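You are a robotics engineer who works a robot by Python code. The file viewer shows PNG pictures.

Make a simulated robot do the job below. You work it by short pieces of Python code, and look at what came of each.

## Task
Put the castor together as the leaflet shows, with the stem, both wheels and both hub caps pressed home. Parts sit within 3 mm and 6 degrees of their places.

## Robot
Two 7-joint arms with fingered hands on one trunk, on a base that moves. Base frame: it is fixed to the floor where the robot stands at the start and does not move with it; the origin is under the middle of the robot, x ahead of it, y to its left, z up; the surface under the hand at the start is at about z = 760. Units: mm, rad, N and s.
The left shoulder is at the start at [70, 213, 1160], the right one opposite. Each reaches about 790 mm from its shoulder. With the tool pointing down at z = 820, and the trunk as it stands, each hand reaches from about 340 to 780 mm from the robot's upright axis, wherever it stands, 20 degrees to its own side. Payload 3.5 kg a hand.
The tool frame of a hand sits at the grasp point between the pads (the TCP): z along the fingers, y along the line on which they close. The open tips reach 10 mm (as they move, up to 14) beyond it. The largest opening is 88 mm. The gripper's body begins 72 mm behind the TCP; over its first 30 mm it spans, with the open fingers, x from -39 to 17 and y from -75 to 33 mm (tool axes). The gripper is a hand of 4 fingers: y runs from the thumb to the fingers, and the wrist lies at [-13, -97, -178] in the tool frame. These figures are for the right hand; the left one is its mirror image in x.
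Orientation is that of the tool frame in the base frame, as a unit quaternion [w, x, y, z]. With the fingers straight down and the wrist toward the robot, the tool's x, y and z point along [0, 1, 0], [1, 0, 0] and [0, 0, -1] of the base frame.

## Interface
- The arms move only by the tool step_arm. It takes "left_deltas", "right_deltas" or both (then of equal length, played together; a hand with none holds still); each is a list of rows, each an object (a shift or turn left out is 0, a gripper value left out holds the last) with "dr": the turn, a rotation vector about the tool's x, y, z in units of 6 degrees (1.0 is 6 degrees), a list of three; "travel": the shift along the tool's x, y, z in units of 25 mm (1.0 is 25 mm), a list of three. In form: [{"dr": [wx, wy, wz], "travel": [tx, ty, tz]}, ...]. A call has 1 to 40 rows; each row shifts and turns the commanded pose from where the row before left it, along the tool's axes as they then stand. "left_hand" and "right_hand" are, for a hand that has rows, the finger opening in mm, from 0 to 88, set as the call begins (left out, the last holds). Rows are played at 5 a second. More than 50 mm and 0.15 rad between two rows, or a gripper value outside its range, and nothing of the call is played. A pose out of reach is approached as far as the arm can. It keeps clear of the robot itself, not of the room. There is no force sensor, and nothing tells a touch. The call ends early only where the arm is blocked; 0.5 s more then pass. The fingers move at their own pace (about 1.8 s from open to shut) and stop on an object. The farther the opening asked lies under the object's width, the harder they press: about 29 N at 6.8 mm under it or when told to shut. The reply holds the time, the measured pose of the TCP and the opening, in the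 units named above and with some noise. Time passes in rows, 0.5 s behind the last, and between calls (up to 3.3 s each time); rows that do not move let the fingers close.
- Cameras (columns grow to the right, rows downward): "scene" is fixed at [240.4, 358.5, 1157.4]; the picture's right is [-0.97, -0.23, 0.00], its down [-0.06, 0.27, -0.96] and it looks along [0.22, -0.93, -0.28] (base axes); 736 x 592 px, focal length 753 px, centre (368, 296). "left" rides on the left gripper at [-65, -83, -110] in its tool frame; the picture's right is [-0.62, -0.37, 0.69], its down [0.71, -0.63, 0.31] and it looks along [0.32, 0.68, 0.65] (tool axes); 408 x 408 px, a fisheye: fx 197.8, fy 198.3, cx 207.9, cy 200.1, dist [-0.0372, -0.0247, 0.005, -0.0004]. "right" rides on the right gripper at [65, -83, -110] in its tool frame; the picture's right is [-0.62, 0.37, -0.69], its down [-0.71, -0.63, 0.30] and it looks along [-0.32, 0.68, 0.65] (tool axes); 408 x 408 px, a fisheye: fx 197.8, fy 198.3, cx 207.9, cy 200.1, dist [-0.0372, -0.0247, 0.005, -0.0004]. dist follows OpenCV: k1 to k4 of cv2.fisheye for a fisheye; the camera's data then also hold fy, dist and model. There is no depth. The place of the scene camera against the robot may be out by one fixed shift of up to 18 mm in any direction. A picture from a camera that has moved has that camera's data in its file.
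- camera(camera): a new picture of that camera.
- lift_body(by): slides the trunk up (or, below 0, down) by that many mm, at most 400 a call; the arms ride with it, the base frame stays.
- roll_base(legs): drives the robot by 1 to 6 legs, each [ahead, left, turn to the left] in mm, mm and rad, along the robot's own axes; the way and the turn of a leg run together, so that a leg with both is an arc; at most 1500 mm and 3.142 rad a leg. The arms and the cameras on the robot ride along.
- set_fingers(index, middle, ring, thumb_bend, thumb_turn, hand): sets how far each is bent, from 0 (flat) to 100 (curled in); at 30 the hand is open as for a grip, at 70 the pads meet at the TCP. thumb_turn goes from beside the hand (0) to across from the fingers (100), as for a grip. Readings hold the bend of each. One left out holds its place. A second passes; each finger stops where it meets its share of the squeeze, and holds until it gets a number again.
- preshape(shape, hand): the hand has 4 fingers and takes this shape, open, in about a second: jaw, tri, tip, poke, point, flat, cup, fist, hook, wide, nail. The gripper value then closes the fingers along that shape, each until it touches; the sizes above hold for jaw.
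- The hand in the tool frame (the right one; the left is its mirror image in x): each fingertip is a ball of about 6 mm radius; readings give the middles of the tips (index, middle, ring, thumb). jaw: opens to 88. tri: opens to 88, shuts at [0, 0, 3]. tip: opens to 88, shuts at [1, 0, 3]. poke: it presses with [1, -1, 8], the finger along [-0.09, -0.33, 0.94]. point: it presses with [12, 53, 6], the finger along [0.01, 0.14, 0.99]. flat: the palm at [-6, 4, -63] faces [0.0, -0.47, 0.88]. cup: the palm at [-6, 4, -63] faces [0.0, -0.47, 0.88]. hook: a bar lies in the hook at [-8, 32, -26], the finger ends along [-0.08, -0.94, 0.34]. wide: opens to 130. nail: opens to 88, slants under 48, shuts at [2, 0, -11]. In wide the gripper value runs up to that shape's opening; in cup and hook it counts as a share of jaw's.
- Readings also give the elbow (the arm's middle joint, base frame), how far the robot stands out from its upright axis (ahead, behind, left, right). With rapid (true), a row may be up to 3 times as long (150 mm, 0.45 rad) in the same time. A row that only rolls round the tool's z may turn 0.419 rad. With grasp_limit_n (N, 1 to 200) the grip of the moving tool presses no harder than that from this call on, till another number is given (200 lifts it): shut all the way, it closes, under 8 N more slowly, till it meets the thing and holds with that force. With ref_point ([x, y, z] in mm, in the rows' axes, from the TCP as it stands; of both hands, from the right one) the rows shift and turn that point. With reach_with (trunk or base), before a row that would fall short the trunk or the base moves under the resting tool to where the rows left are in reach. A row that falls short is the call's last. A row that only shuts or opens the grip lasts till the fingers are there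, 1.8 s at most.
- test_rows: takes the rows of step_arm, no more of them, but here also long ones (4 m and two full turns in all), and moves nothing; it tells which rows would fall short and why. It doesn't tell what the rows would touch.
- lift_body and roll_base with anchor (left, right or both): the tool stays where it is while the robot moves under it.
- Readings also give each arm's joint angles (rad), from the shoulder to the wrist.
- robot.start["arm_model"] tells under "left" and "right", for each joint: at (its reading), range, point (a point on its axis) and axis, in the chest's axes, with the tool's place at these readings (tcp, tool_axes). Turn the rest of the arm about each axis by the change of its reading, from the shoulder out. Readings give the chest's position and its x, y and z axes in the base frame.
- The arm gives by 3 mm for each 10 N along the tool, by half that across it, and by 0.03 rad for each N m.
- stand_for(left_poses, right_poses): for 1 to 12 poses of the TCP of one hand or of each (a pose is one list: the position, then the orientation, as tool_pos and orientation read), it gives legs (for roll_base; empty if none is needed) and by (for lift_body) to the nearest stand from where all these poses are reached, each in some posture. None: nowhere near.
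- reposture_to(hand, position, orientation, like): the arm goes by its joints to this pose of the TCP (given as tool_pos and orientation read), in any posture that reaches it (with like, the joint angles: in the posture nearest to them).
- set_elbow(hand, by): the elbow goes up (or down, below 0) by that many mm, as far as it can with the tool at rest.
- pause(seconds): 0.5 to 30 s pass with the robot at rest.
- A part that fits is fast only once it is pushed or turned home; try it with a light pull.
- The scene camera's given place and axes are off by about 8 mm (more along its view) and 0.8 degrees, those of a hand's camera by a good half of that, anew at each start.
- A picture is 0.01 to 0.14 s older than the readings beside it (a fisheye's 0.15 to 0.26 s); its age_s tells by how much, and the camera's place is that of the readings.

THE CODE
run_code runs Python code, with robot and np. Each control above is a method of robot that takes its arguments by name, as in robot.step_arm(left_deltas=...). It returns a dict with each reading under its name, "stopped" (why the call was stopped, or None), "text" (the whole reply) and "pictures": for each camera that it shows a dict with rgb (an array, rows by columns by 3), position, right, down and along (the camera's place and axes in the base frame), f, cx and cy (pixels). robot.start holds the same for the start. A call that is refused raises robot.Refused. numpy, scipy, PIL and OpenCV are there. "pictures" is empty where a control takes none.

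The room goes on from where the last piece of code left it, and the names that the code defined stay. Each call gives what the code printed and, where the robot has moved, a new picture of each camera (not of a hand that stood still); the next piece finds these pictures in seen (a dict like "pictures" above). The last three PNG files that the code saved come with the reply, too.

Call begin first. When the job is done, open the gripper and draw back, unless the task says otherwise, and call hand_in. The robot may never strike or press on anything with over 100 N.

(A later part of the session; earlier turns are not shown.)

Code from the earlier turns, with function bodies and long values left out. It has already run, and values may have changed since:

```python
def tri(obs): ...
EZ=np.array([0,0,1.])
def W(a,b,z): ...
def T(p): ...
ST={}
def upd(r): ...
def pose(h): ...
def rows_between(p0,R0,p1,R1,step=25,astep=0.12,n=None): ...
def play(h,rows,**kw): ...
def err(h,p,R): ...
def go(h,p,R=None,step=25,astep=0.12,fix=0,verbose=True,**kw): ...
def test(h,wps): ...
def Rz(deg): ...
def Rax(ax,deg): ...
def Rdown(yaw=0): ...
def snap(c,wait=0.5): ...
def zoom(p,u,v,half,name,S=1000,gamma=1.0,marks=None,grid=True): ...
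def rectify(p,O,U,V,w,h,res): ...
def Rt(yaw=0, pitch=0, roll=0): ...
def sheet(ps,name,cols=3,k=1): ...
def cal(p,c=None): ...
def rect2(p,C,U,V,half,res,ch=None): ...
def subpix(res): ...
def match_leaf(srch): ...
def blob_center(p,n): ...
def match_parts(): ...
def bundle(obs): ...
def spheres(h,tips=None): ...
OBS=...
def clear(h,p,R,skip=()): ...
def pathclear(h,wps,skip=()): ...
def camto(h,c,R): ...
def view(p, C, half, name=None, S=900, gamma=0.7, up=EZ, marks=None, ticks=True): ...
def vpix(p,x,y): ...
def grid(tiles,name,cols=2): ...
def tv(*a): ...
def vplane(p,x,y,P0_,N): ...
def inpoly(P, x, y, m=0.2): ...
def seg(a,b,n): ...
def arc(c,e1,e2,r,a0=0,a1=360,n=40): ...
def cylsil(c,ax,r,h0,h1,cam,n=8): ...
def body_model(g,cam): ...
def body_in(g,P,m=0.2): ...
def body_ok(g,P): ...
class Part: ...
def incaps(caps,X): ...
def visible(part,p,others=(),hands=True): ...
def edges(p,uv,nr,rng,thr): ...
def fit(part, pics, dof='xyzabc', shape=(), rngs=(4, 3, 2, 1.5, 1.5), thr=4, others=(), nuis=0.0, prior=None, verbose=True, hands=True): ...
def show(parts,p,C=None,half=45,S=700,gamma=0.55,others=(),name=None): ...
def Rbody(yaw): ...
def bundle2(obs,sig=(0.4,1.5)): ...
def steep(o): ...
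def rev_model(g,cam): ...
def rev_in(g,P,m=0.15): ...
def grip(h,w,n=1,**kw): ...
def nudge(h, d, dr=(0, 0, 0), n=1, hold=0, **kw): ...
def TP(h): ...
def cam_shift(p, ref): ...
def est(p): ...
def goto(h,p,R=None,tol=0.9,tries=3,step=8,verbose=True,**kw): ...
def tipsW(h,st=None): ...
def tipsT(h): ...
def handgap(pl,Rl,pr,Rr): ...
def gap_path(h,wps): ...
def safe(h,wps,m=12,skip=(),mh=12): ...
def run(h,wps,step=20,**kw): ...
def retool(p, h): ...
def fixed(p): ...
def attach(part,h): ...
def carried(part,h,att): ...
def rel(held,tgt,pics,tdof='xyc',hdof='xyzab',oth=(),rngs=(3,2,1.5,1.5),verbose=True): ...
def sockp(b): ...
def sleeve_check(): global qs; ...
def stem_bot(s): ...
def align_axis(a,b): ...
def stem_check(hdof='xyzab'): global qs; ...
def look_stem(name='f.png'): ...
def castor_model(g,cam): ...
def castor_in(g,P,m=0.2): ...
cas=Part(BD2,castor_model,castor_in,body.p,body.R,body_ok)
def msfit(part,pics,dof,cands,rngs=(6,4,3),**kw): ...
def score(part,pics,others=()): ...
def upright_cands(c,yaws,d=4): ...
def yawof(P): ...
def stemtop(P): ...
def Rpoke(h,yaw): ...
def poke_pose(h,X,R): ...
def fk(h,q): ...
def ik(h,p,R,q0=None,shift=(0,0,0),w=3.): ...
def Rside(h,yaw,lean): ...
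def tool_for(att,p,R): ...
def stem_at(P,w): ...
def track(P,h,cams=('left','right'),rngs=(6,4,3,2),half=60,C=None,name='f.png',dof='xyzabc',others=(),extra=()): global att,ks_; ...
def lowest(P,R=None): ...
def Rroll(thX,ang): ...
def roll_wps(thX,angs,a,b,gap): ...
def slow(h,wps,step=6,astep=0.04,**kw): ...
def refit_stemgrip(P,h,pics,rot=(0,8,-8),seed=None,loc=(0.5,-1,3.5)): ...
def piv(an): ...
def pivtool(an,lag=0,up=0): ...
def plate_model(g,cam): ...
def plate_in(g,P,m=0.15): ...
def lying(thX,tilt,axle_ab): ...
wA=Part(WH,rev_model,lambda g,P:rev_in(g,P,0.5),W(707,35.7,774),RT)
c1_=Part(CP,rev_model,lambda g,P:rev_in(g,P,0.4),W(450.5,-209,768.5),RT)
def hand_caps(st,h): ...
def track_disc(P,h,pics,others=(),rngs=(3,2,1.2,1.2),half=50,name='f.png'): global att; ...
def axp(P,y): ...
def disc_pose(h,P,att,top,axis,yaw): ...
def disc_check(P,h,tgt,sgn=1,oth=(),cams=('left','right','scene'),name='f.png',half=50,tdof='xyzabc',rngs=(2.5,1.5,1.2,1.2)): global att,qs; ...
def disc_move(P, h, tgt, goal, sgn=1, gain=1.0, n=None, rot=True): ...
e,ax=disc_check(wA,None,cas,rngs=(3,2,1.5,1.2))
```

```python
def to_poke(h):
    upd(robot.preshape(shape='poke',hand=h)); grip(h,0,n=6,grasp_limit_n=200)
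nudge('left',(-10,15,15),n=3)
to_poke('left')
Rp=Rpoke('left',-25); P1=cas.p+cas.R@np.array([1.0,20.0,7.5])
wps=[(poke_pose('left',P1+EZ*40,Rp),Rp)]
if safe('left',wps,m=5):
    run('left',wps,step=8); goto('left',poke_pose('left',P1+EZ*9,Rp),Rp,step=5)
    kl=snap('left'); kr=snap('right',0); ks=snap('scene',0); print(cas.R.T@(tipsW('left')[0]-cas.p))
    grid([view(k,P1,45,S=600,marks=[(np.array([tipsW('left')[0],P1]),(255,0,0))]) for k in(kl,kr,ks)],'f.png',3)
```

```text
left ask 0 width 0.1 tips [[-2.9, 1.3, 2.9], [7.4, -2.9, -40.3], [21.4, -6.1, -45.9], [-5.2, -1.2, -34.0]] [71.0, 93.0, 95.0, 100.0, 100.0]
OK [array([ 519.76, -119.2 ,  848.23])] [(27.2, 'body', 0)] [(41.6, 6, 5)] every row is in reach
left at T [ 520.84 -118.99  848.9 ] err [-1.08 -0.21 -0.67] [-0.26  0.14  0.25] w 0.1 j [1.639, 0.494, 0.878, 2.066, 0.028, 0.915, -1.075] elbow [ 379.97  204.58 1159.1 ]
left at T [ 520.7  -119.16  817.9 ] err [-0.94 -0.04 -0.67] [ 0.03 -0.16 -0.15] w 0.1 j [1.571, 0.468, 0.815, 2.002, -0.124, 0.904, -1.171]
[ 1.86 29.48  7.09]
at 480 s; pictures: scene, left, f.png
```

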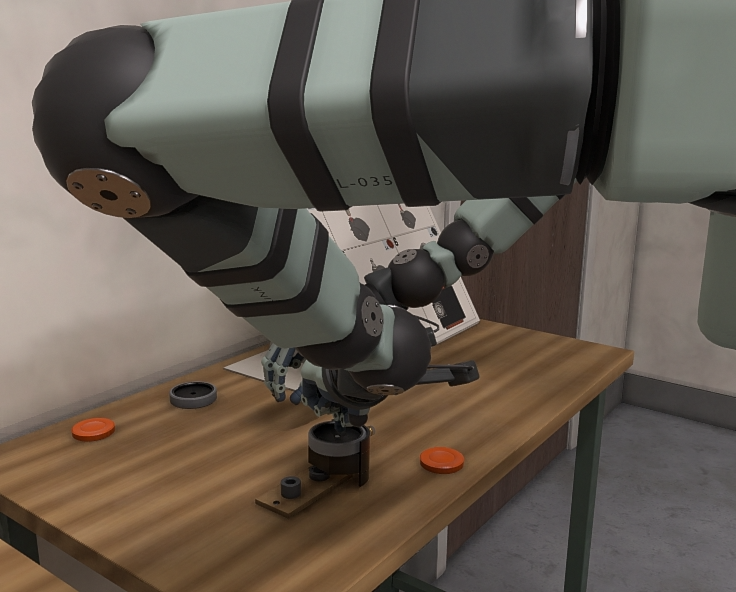

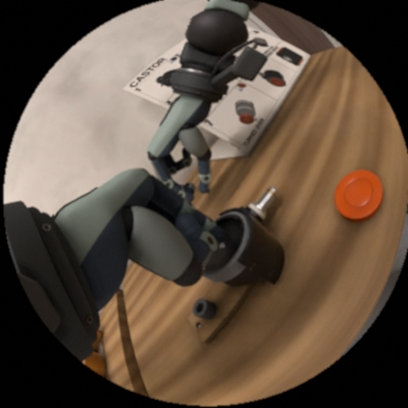

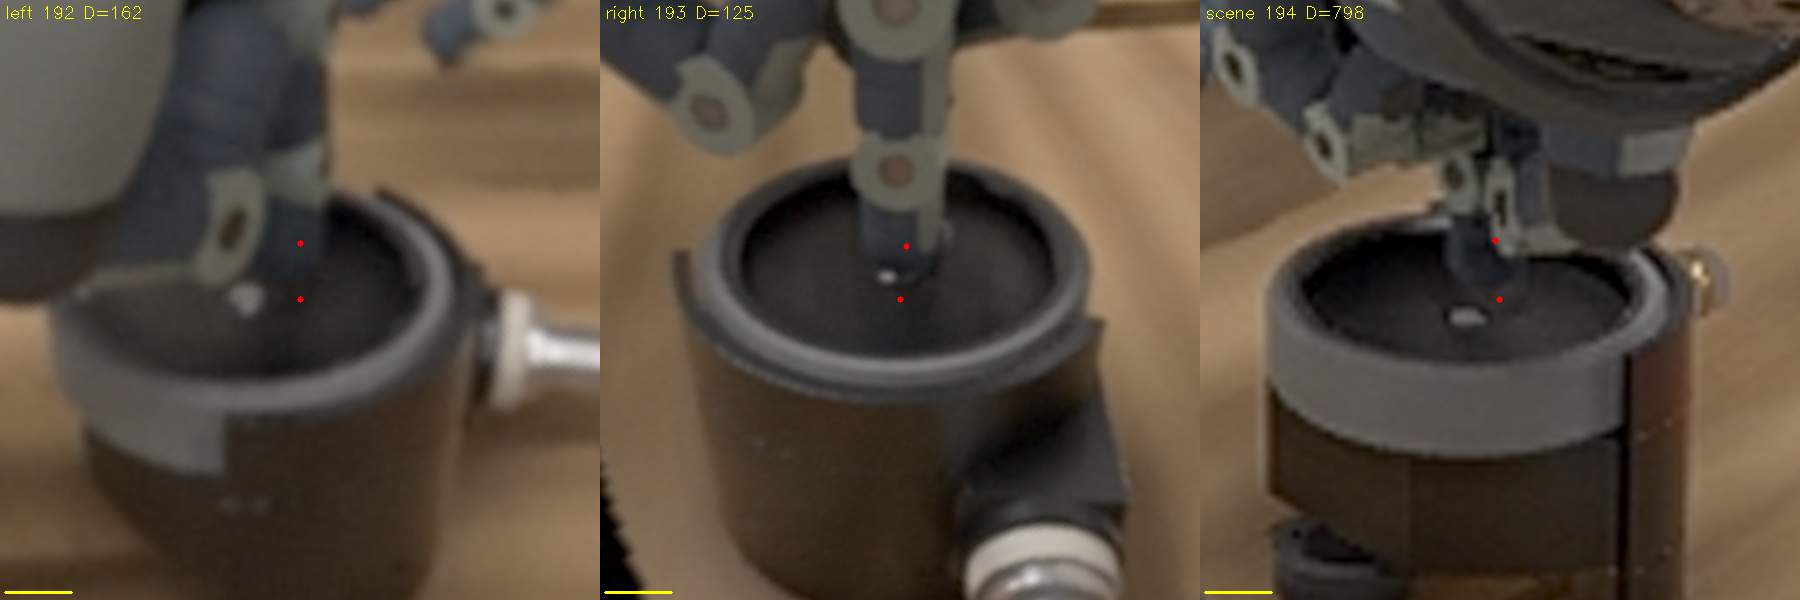

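```python
def press(h,P,tgt,steps,sgn=1,cams=('right','scene'),oth=()):
    z0=TP(h)[2]; cmd=0
    for dz in steps:
        r=nudge(h,(0,0,-dz),n=int(np.ceil(dz*1.5)),hold=2); cmd+=dz
        print('cmd',cmd,'moved %.1f'%(z0-TP(h)[2]),'give %.1f'%(cmd-z0+TP(h)[2]),ST[h+'_fingertips'][0],end=' | ')
        e,ax=disc_check(P,None,tgt,sgn=sgn,cams=cams,oth=oth)
        if r.get('stopped') or np.linalg.norm(T(tgt.R[:,1])[:2])>0.1: print('abort'); break
    return cmd
cmd=press('left',wA,cas,[7,4,3.5])
```

```text
cmd 7 moved 5.2 give 1.8 [-1.9, 0.4, 3.3] | bottom in body [-0.39 11.98  0.2 ] tilt deg [-0.51  0.55] body [ 520.99 -114.59  786.64] [ 0.03 -0.02  1.  ] sc 0.59 0.63 
cmd 11 moved 3.5 give 7.5 [-2.5, -1.2, 1.8] | bottom in body [-0.48 11.97  0.43] tilt deg [-0.37  0.59] body [ 520.88 -115.36  786.3 ] [ 0.03 -0.02  1.  ] sc 0.59 0.59 
cmd 14.5 moved 5.2 give 9.3 [-1.6, 0.8, 3.3] | bottom in body [-0.31 12.04  0.24] tilt deg [-0.42  0.72] body [ 521.04 -115.01  786.13] [ 0.04 -0.01  1.  ] sc 0.59 0.55
at 488 s; pictures: scene, left, f.png
```

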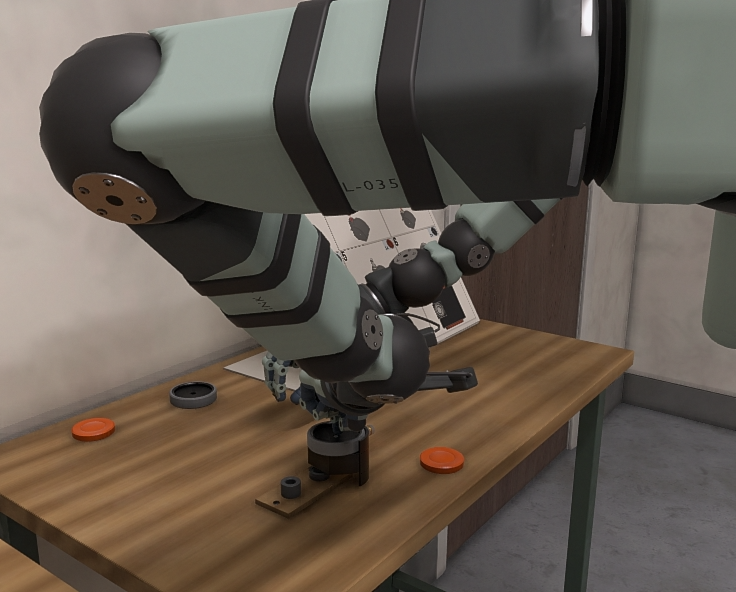

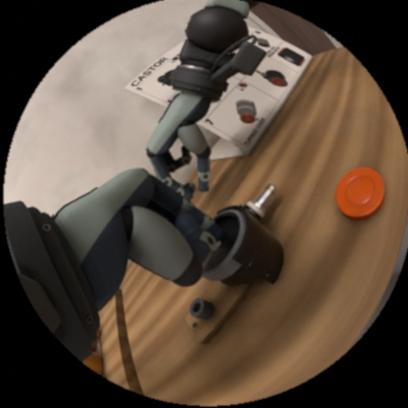

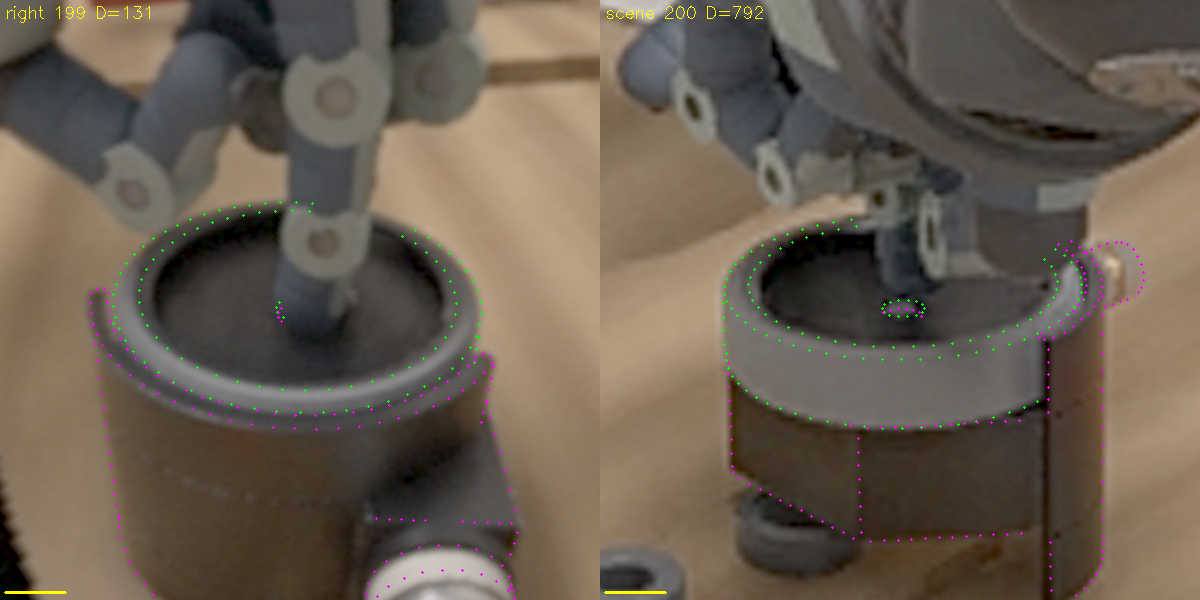

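```python
cmd+=press('left',wA,cas,[4.5])
nudge('left',(0,0,17),n=10); nudge('left',(-10,15,45),n=5)
e,ax=disc_check(wA,None,cas)
```

```text
cmd 4.5 moved 0.3 give 4.2 [-1.8, -1.2, 1.8] | bottom in body [-0.26 11.93  0.17] tilt deg [-0.28  0.85] body [ 520.82 -115.23  786.24] [ 0.04 -0.01  1.  ] sc 0.61 0.57 
bottom in body [-0.47 11.71  0.44] tilt deg [ 0.74 -1.4 ] body [ 520.84 -115.1   787.42] [ 0.01 -0.04  1.  ] sc 0.56 0.60
at 495 s; pictures: scene, left, f.png
```

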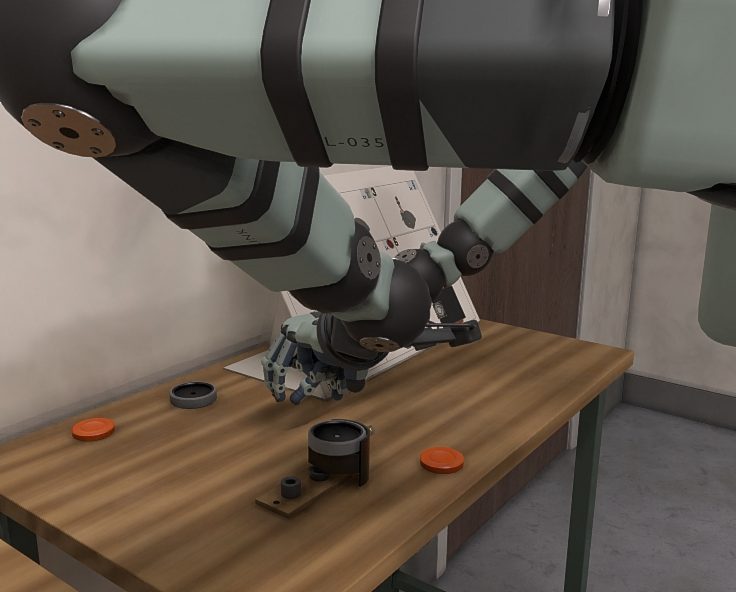

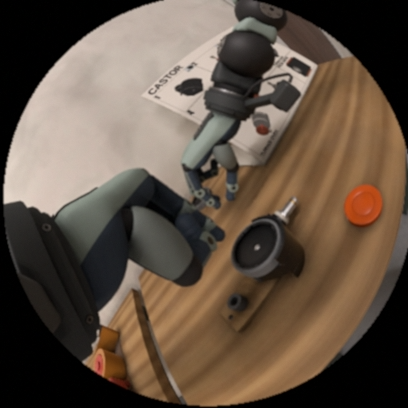

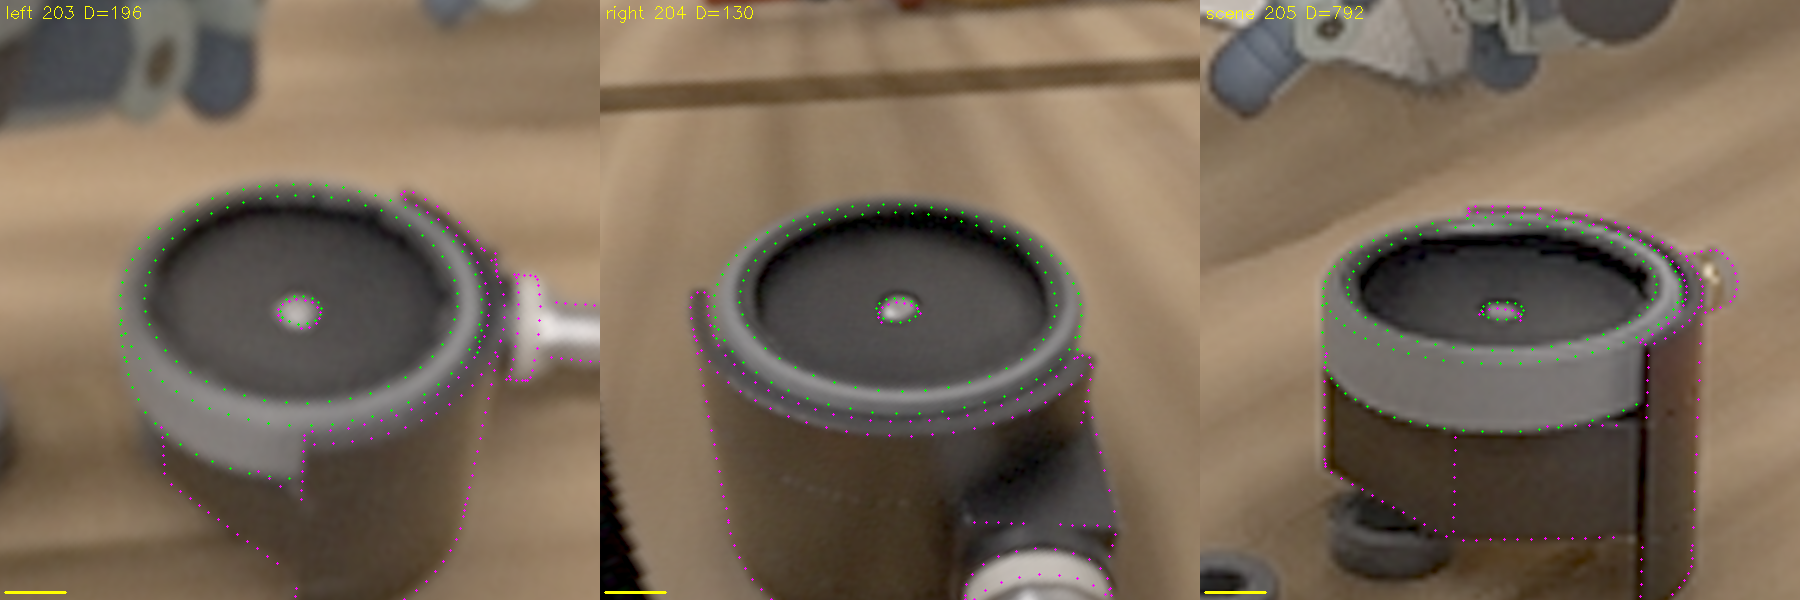

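```python
WR_VIEW=camto('right',W(505,-222,880),Rt(58,25))
OBS.pop('wA',None); OBS['cap1']=(W(449.4,-208,0),25,768)
wr=[camto('right',W(490,-300,890),Rt(58,25)),camto('right',W(440,-335,845),Rt(58,32))]
if safe('right',wr):
    run('right',wr,step=15)
    go('left',W(505,-120,880),Rt(-22),step=10)
    upd(robot.preshape(shape='tip',hand='left')); grip('left',62,n=8,grasp_limit_n=7)
    wl=[(W(455,-200,870),Rt(-22)),(c1_.p+EZ*25,Rt(-22))]
    if safe('left',wl,m=8):
        run('left',wl,step=12); goto('left',*wl[-1])
        kl=snap('left'); kr=snap('right',0); fit(c1_,[kl,kr],dof='xyz',shape=['t'],nuis=1,rngs=(3,2,1.5))
        grid([show(c1_,fixed(k),half=45,S=700,gamma=0.8) for k in (kl,kr)],'f.png',2)
```

```text
OK [array([ 609.62, -231.23,  825.38]), array([ 563.31, -260.32,  795.7 ])] [(35.0, 'body', 10), (21.4, 'table', 3)] [(59.9, 4, 5), (93.9, 4, 4)] every row is in reach
right at T [ 560.53 -259.44  797.6 ] err [ 2.78 -0.88 -1.9 ] [0.08 0.02 0.41] w 8.9 j [1.492, 0.771, 0.604, 1.58, -0.639, -0.155, -1.703] elbow [ 335.48 -536.02 1117.4 ]
left at T [ 506.48 -121.03  879.  ] err [-1.48  1.03  1.  ] [ 0.21  0.09 -0.22] w 0.1
left ask 62 width 64.7 tips [[0.3, 36.8, 3.4], [7.4, -3.0, -38.3], [21.4, -6.1, -45.9], [0.0, -37.2, 3.3]] [41.0, 93.0, 95.0, 40.0, 99.0]
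NOT OK [array([ 455., -200.,  870.]), array([ 449.39, -207.97,  792.53])] [(50.6, 'body', 0), (4.5, 'body', 8)] [(47.8, 4, 5), (39.3, 4, 5)] every row is in reach
at 504 s; pictures: scene, right, left
```

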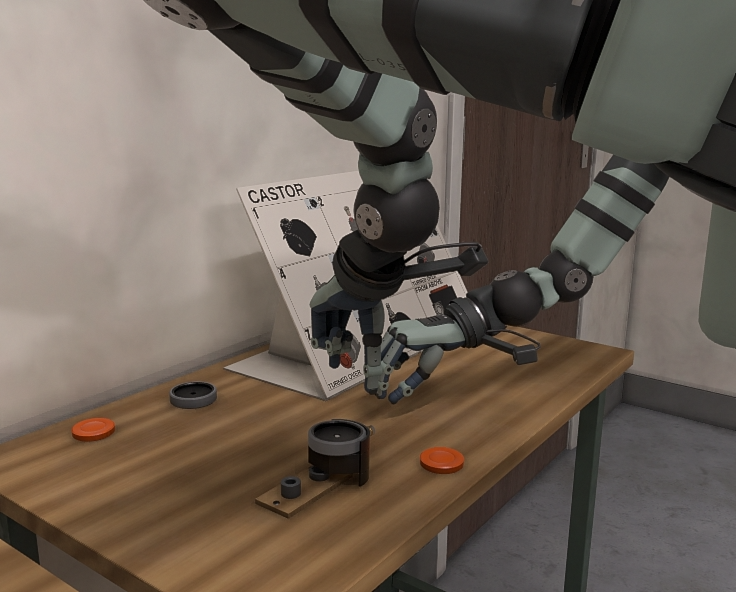

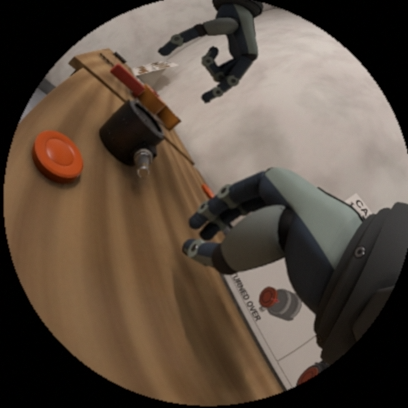

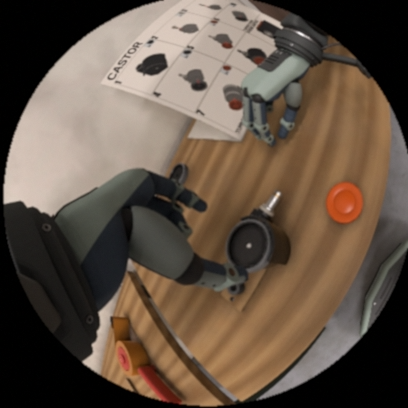

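```python
OBS['body']=(cas.p.copy(),36,813); OBS['stem']=(stem_at(cas,52),22,797)
if safe('left',wl,m=8):
    run('left',wl,step=12); goto('left',*wl[-1])
    kl=snap('left'); kr=snap('right',0); fit(c1_,[kl,kr],dof='xyz',shape=['t'],nuis=1,rngs=(3,2,1.5))
    grid([show(c1_,fixed(k),half=45,S=700,gamma=0.8) for k in (kl,kr)],'f.png',2)
```

```text
OK [array([ 455., -200.,  870.]), array([ 449.39, -207.97,  792.53])] [(54.3, 'body', 0), (17.2, 'cap1', 0)] [(47.8, 4, 5), (39.3, 4, 5)] every row is in reach
left at T [ 448.06 -210.65  791.3 ] err [1.33 2.68 1.23] [-0.08  0.08 -0.12] w 64.7 j [1.63, -0.122, 0.997, 1.799, 0.93, 0.717, -0.103] elbow [ 398.     23.66 1165.6 ]
left at T [ 449.08 -206.95  792.3 ] err [ 0.31 -1.02  0.23] [-0.16 -0.   -0.07] w 64.7 j [1.632, -0.115, 0.993, 1.805, 0.923, 0.714, -0.108]
fit T [ 449.24 -207.55  768.93] moved [-0.15  0.42  1.4 ] turn [0. 0. 0.] sd [0.4  0.42 0.49] n 208 med|r| 0.20 {'t': np.float64(7.27)}
at 510 s; pictures: scene, left, f.png
```

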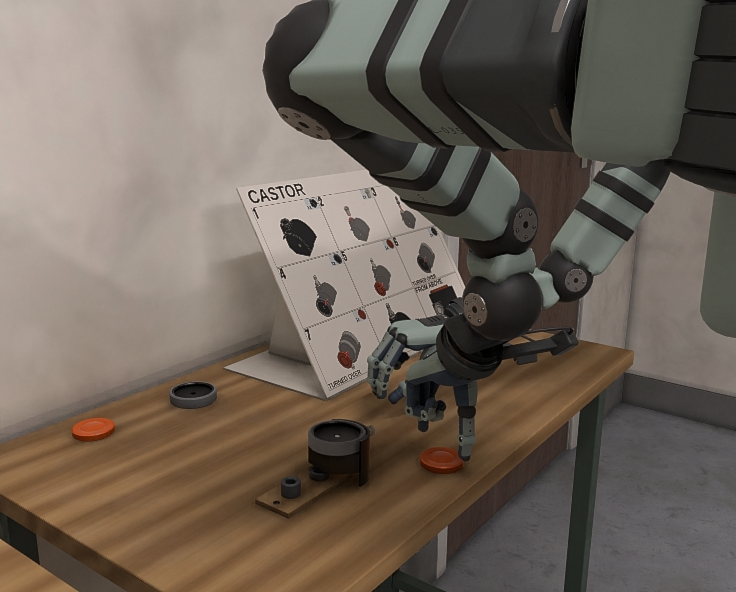

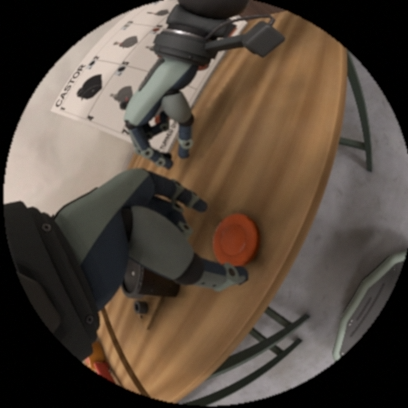

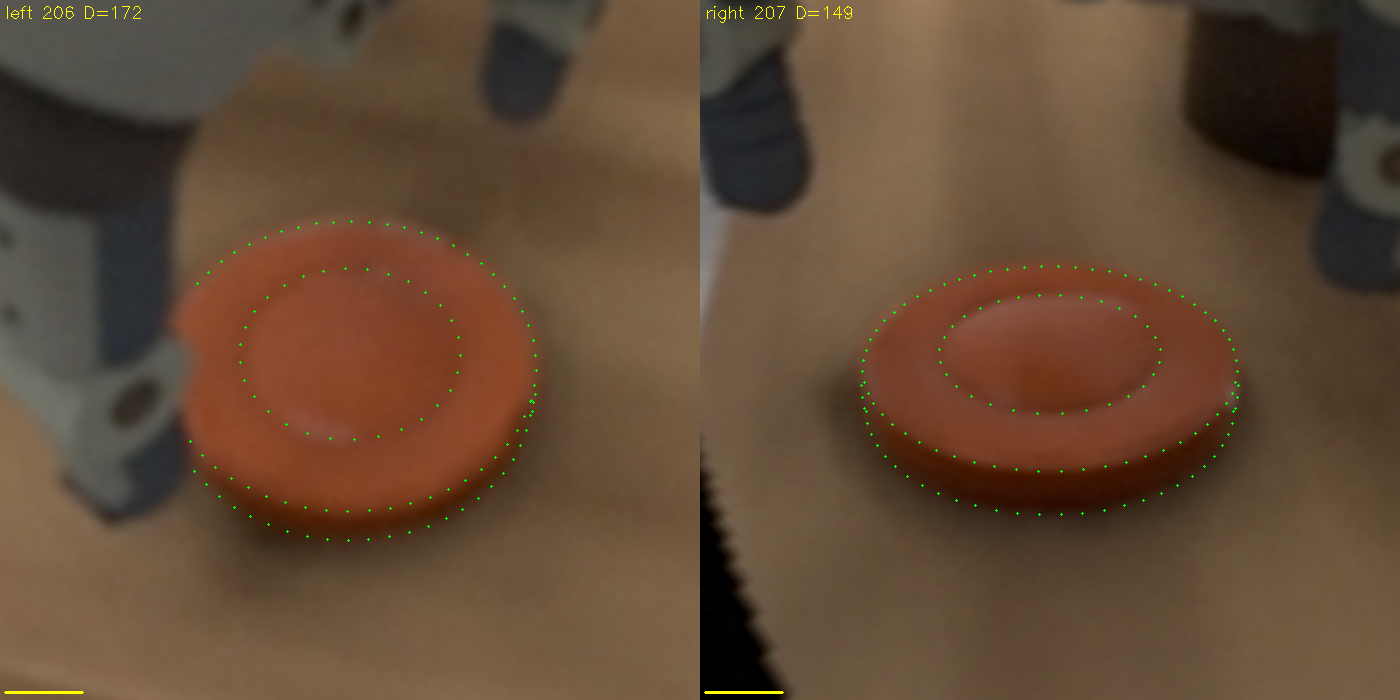

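```python
grip('left',58,n=3)
goto('left',W(449.3,-207.6,775),Rt(-22),step=4)
z0=TP('left')[2]; nudge('left',(0,0,769.2-z0),n=6,hold=1); print(TP('left'))
kl=snap('left'); kr=snap('right',0); t0=[view(k,c1_.p,45,S=600,gamma=0.7,marks=[(tipsW('left'),(255,0,0))]) for k in (kl,kr)]
grip('left',38,n=10,grasp_limit_n=6)
att=attach(c1_,'left')
nudge('left',(0,0,8),n=6); nudge('left',(0,0,12),n=3)
kl=snap('left'); kr=snap('right',0); ks=snap('scene',0)
grid(t0,'f0.png',2); track_disc(c1_,'left',[kl,kr,ks],half=45)
```

```text
left ask 58 width 58.4 tips [[-0.4, 33.8, 3.2], [7.4, -3.0, -38.3], [20.9, -6.2, -47.1], [0.0, -37.2, 3.3]] [44.0, 93.0, 95.0, 42.0, 99.0]
left at T [ 449.08 -207.71  774.9 ] err [0.22 0.11 0.1 ] [ 0.08  0.08 -0.22] w 58.4 j [1.597, -0.126, 0.951, 1.77, 0.866, 0.737, -0.145]
[ 449.96 -207.98  769.3 ]
left ask 38 width 42.3 tips [[1.2, 25.7, 3.1], [7.4, -2.0, -49.2], [21.6, -3.6, -55.0], [0.6, -29.6, 1.7]] [51.0, 100.0, 100.0, 51.0, 100.0]
fit T [ 449.24 -205.63  789.46] moved [ 0.07 -0.37  0.2 ] turn [ 0.26 -0.43  0.  ] sd [0.43 0.44 0.47 0.3  0.36] n 199 med|r| 0.19 {}
axis [ 0.01 -0.01  1.  ] in tool [ 1.06 -1.41  1.13] [-0.01  0.01 -1.  ] 42.8 [[-0.9, 26.1, 2.4], [7.4, -2.0, -49.2], [20.7, -2.7, -54.6], [0.6, -29.1, 2.1]]
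at 521 s; pictures: scene, left, f0.png, f.png
```

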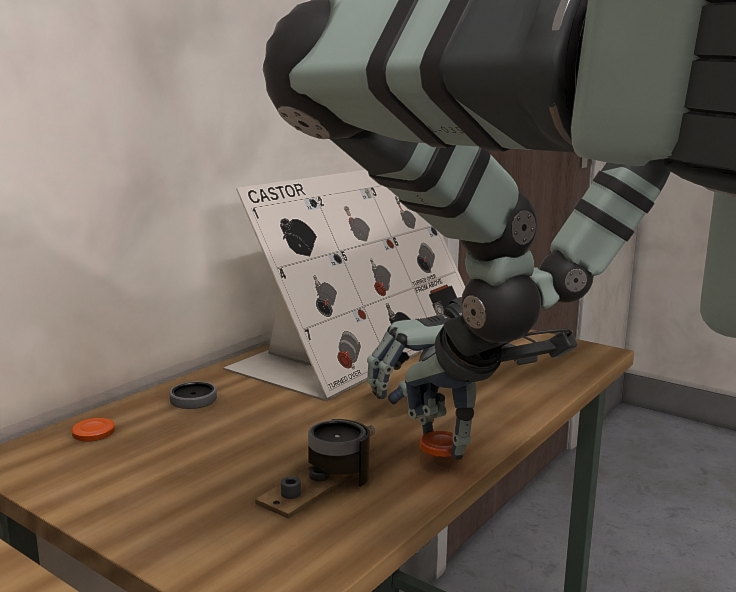

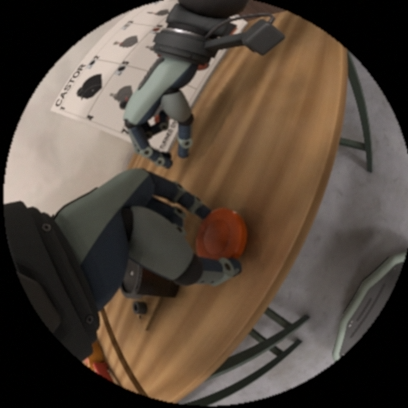

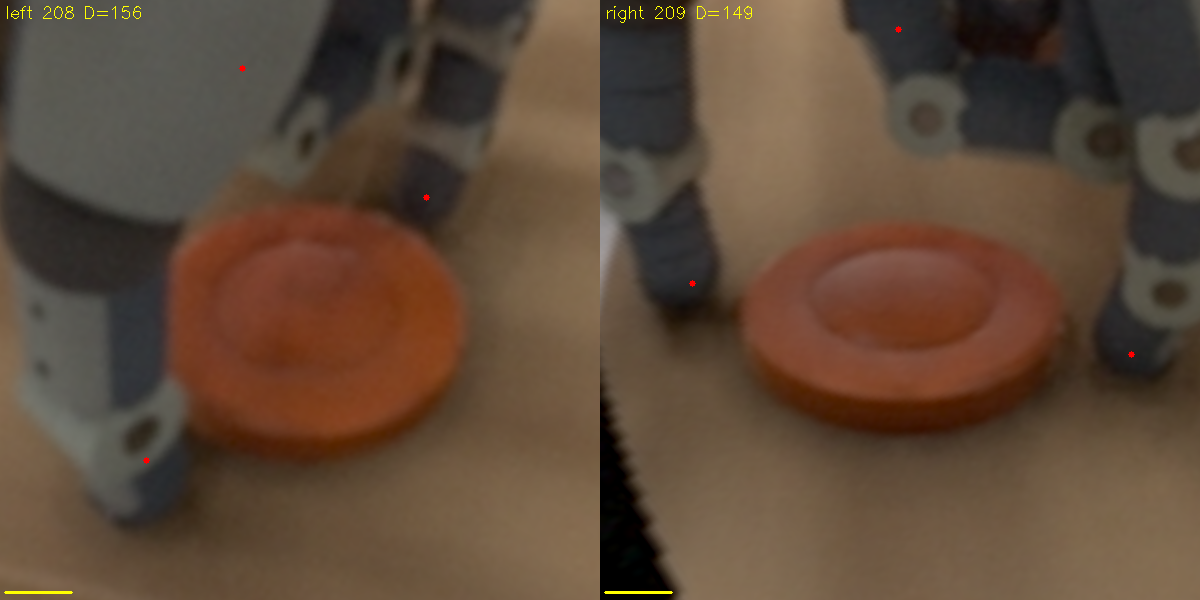

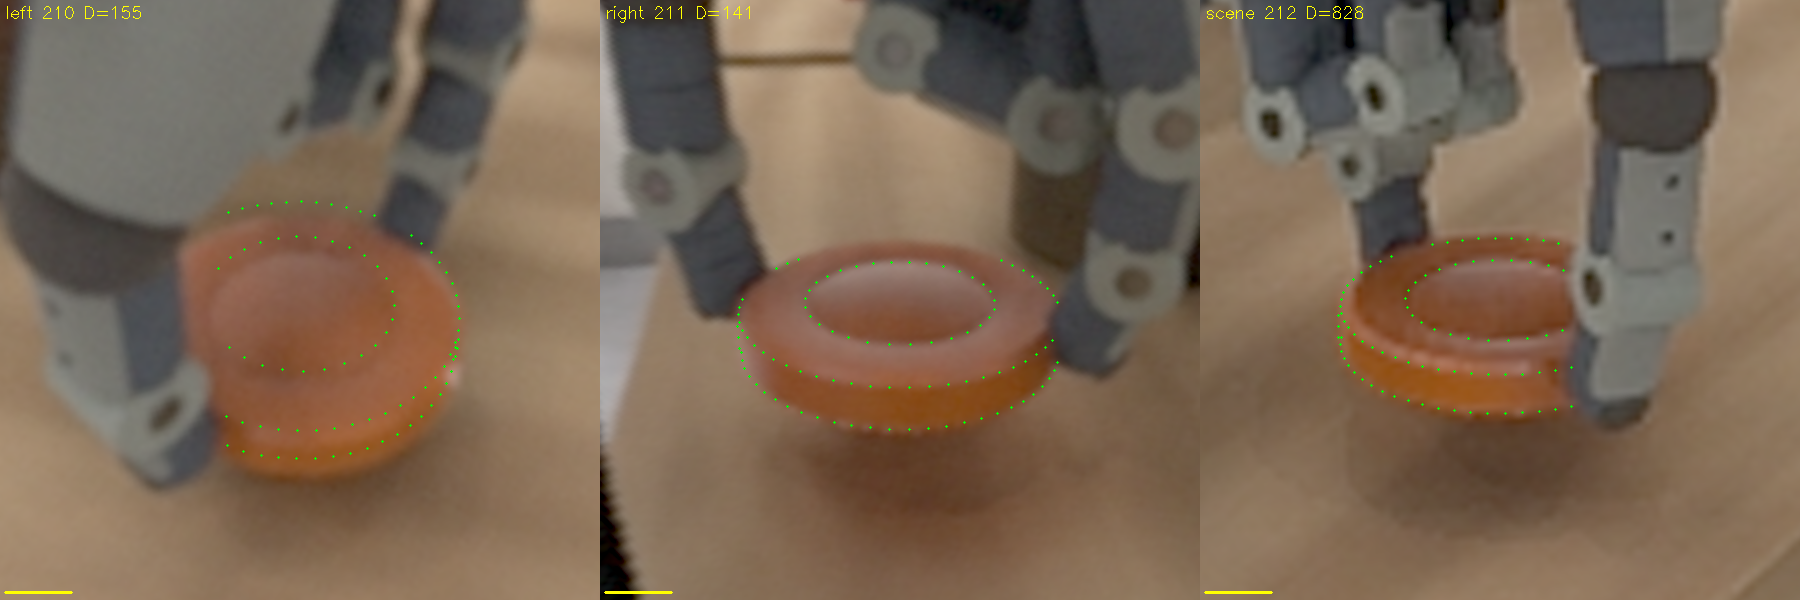

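```python
c1_.g['t']=7.6
kl=snap('left'); kr=snap('right',0); ks=snap('scene',0); pics=[kl,kr,ks]
cands=[(c1_.p+W(*d),c1_.R) for d in[(0,0,0),(-2,0,0),(-2,-2,0),(0,-2,0),(0,0,-2),(-1.5,-1,-1.5),(0,2,-1.5)]]
msfit(c1_,pics,'xyzab',cands,rngs=(4,3,2)); att=attach(c1_,'left')
track_disc(c1_,'left',pics,half=45,rngs=(2,2,1.5,1.2))
```

```text
best score 0.43
fit T [ 449.12 -205.46  789.17] moved [ 0.19 -0.31  0.12] turn [ 0.54 -0.8   0.  ] sd [0.43 0.44 0.48 0.3  0.38] n 204 med|r| 0.23 {}
axis [ 0.01 -0.01  1.  ] in tool [ 1.25 -1.51  1.33] [-0.01  0.01 -1.  ] 42.9 [[0.0, 25.6, 2.4], [7.4, -2.0, -49.2], [20.7, -2.7, -54.6], [0.3, -29.4, 3.0]]
at 522 s; pictures: scene, f.png
```

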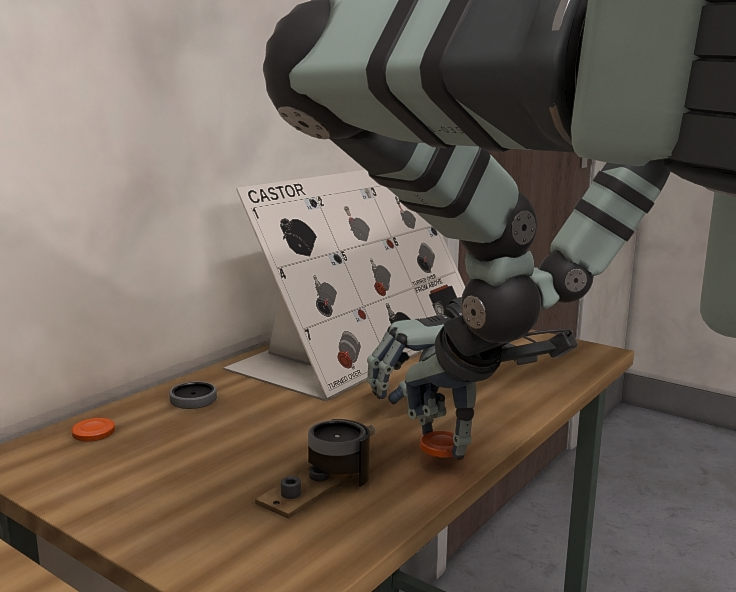

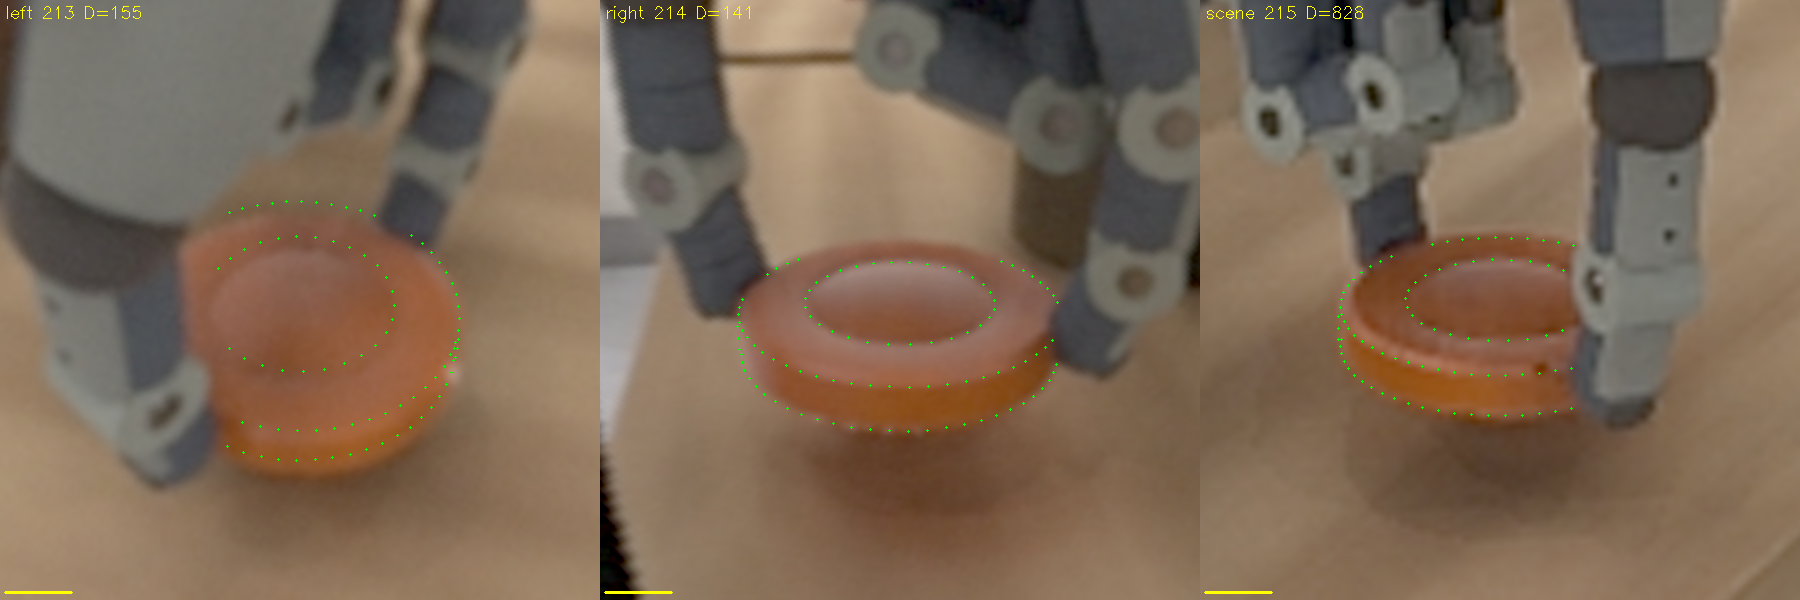

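```python
RUP={1:np.array([[1,0,0],[0,0,1],[0,-1,0.]]),-1:np.array([[1,0,0],[0,0,-1],[0,1,0.]])}  # disc z -> body +y / -y
def asm_model(g,cam):
    P,Tn=castor_model(g,cam); Ps=[P];Ts=[Tn]
    for dg,s,y in g['discs']:
        R=RUP[s]; o=np.array([0,s*y,0.]); a,b=rev_model(dg,R.T@(cam-o)); Ps.append(o+a@R.T); Ts.append(b@R.T)
    return np.vstack(Ps),np.vstack(Ts)
def asm_in(g,P,m=0.2):
    o=castor_in(g,P,m)
    for dg,s,y in g['discs']: o|=rev_in(dg,(P-np.array([0,s*y,0.]))@RUP[s],0.5)
    return o
asm=Part(dict(cas.g,discs=[(dict(wA.g),1,24.8)]),asm_model,asm_in,cas.p,cas.R,body_ok)
OBS.pop('cap1')
wl=[(W(452,-203,850),Rt(-22)),disc_pose('left',c1_,att,axp(asm,24.8+7.6+14),asm.R[:,1],-22)]
if safe('left',wl,m=8):
    run('left',wl,step=10)
    wr=[camto('right',W(490,-300,890),Rt(58,25)),WR_VIEW]
    if safe('right',wr,mh=8):
        run('right',wr,step=12)
        e,ax=disc_check(c1_,'left',asm,rngs=(5,3,2,1.5))
```

```text
OK [array([ 452., -203.,  850.]), array([ 522.08, -118.51,  835.08])] [(19.6, 'stem', 8), (12.3, 'body', 3)] [(39.9, 4, 5), (41.3, 4, 4)] every row is in reach
left at T [ 521.55 -119.12  834.4 ] err [0.53 0.61 0.68] [-0.11  0.2   0.64] w 42.9 j [1.787, 0.218, 0.946, 1.874, 0.724, 0.56, -0.447] elbow [ 397.98  124.58 1209.4 ]
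OK [array([ 609.62, -231.23,  825.38]), array([ 624.62, -153.23,  815.38])] [(23.2, 'table', 3), (42.1, 'table', 3)] [(53.8, 4, 4), (28.8, 6, 5)] every row is in reach
right at T [ 625.12 -151.27  816.4 ] err [-0.5  -1.95 -1.02] [-0.37  0.23 -0.07] w 8.9 j [1.541, 0.424, 0.703, 1.367, -0.396, -0.045, -1.452] elbow [ 389.05 -445.77 1134.  ]
bottom in body [-0.08 38.18  1.58] tilt deg [0.21 0.39] body [ 520.79 -115.37  786.29] [ 0.   -0.03  1.  ] sc 0.53 0.67 in tool [ 0.84 -1.15  2.71] TCP [ 521.35 -119.42  834.7 ]
at 530 s; pictures: scene, right, left, f.png
```

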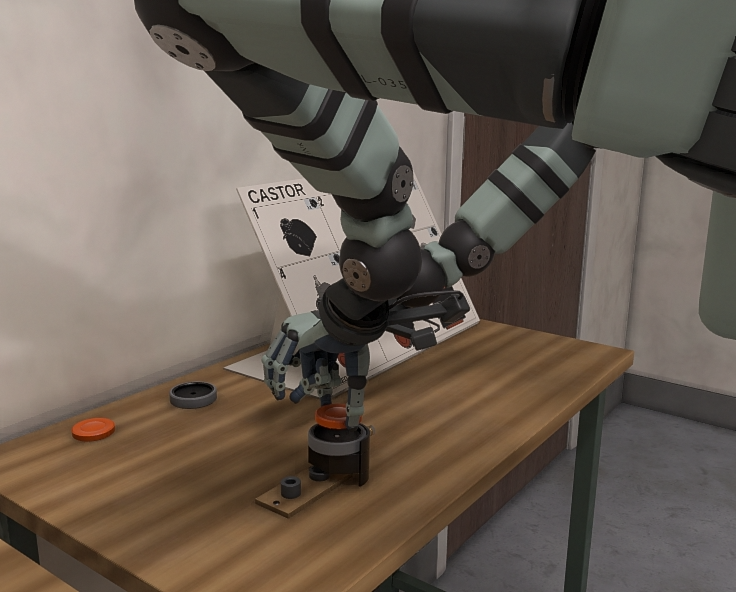

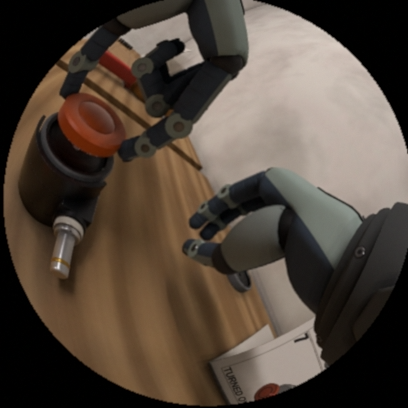

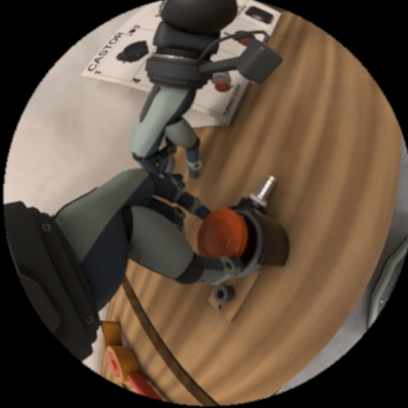

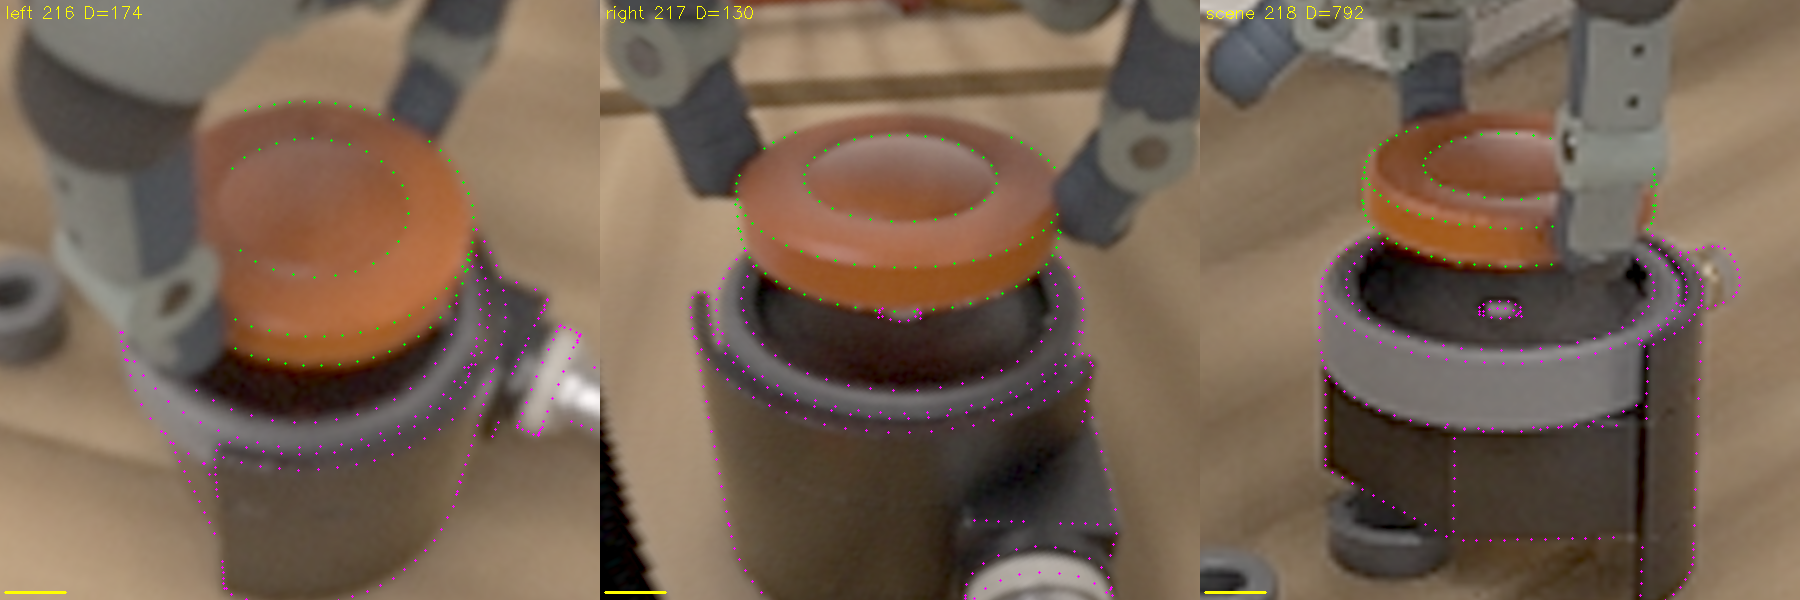

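```python
for i in range(4):
    disc_move(c1_,'left',asm,(0,27.5 if i==0 else 26.5,0),gain=1.0 if i==0 else 0.75,rot=np.abs(np.degrees(ax[[0,2]])).max()>1.2); e,ax=disc_check(c1_,'left',asm,rngs=(3,2,1.5,1.2))
    if np.hypot(e[0],e[2])<0.55 and e[1]<28.5: break
```

```text
bottom in body [-0.89 28.92  0.54] tilt deg [-0.11  0.  ] body [ 521.25 -115.33  785.88] [ 0.01 -0.03  1.  ] sc 0.55 0.73 in tool [ 0.47 -0.62  2.33] TCP [ 521.01 -117.61  824.7 ]
bottom in body [ 0.95 26.05  0.18] tilt deg [-0.11 -0.14] body [ 520.36 -115.35  785.82] [ 0.01 -0.03  1.  ] sc 0.56 0.71 in tool [-0.01 -1.51  1.39] TCP [ 522.9  -117.45  820.8 ]
bottom in body [-0.55 26.59 -0.56] tilt deg [-0.03 -0.01] body [ 520.72 -115.3   785.68] [ 0.01 -0.03  1.  ] sc 0.56 0.72 in tool [ 0.57 -0.76  2.85] TCP [ 521.06 -116.72  822.7 ]
bottom in body [-0.09 26.77  0.25] tilt deg [-0.25  0.18] body [ 520.45 -115.2   785.75] [ 0.01 -0.03  1.  ] sc 0.56 0.70 in tool [ 0.17 -1.68  2.43] TCP [ 522.14 -117.45  822.5 ]
at 535 s; pictures: scene, left, f.png
```

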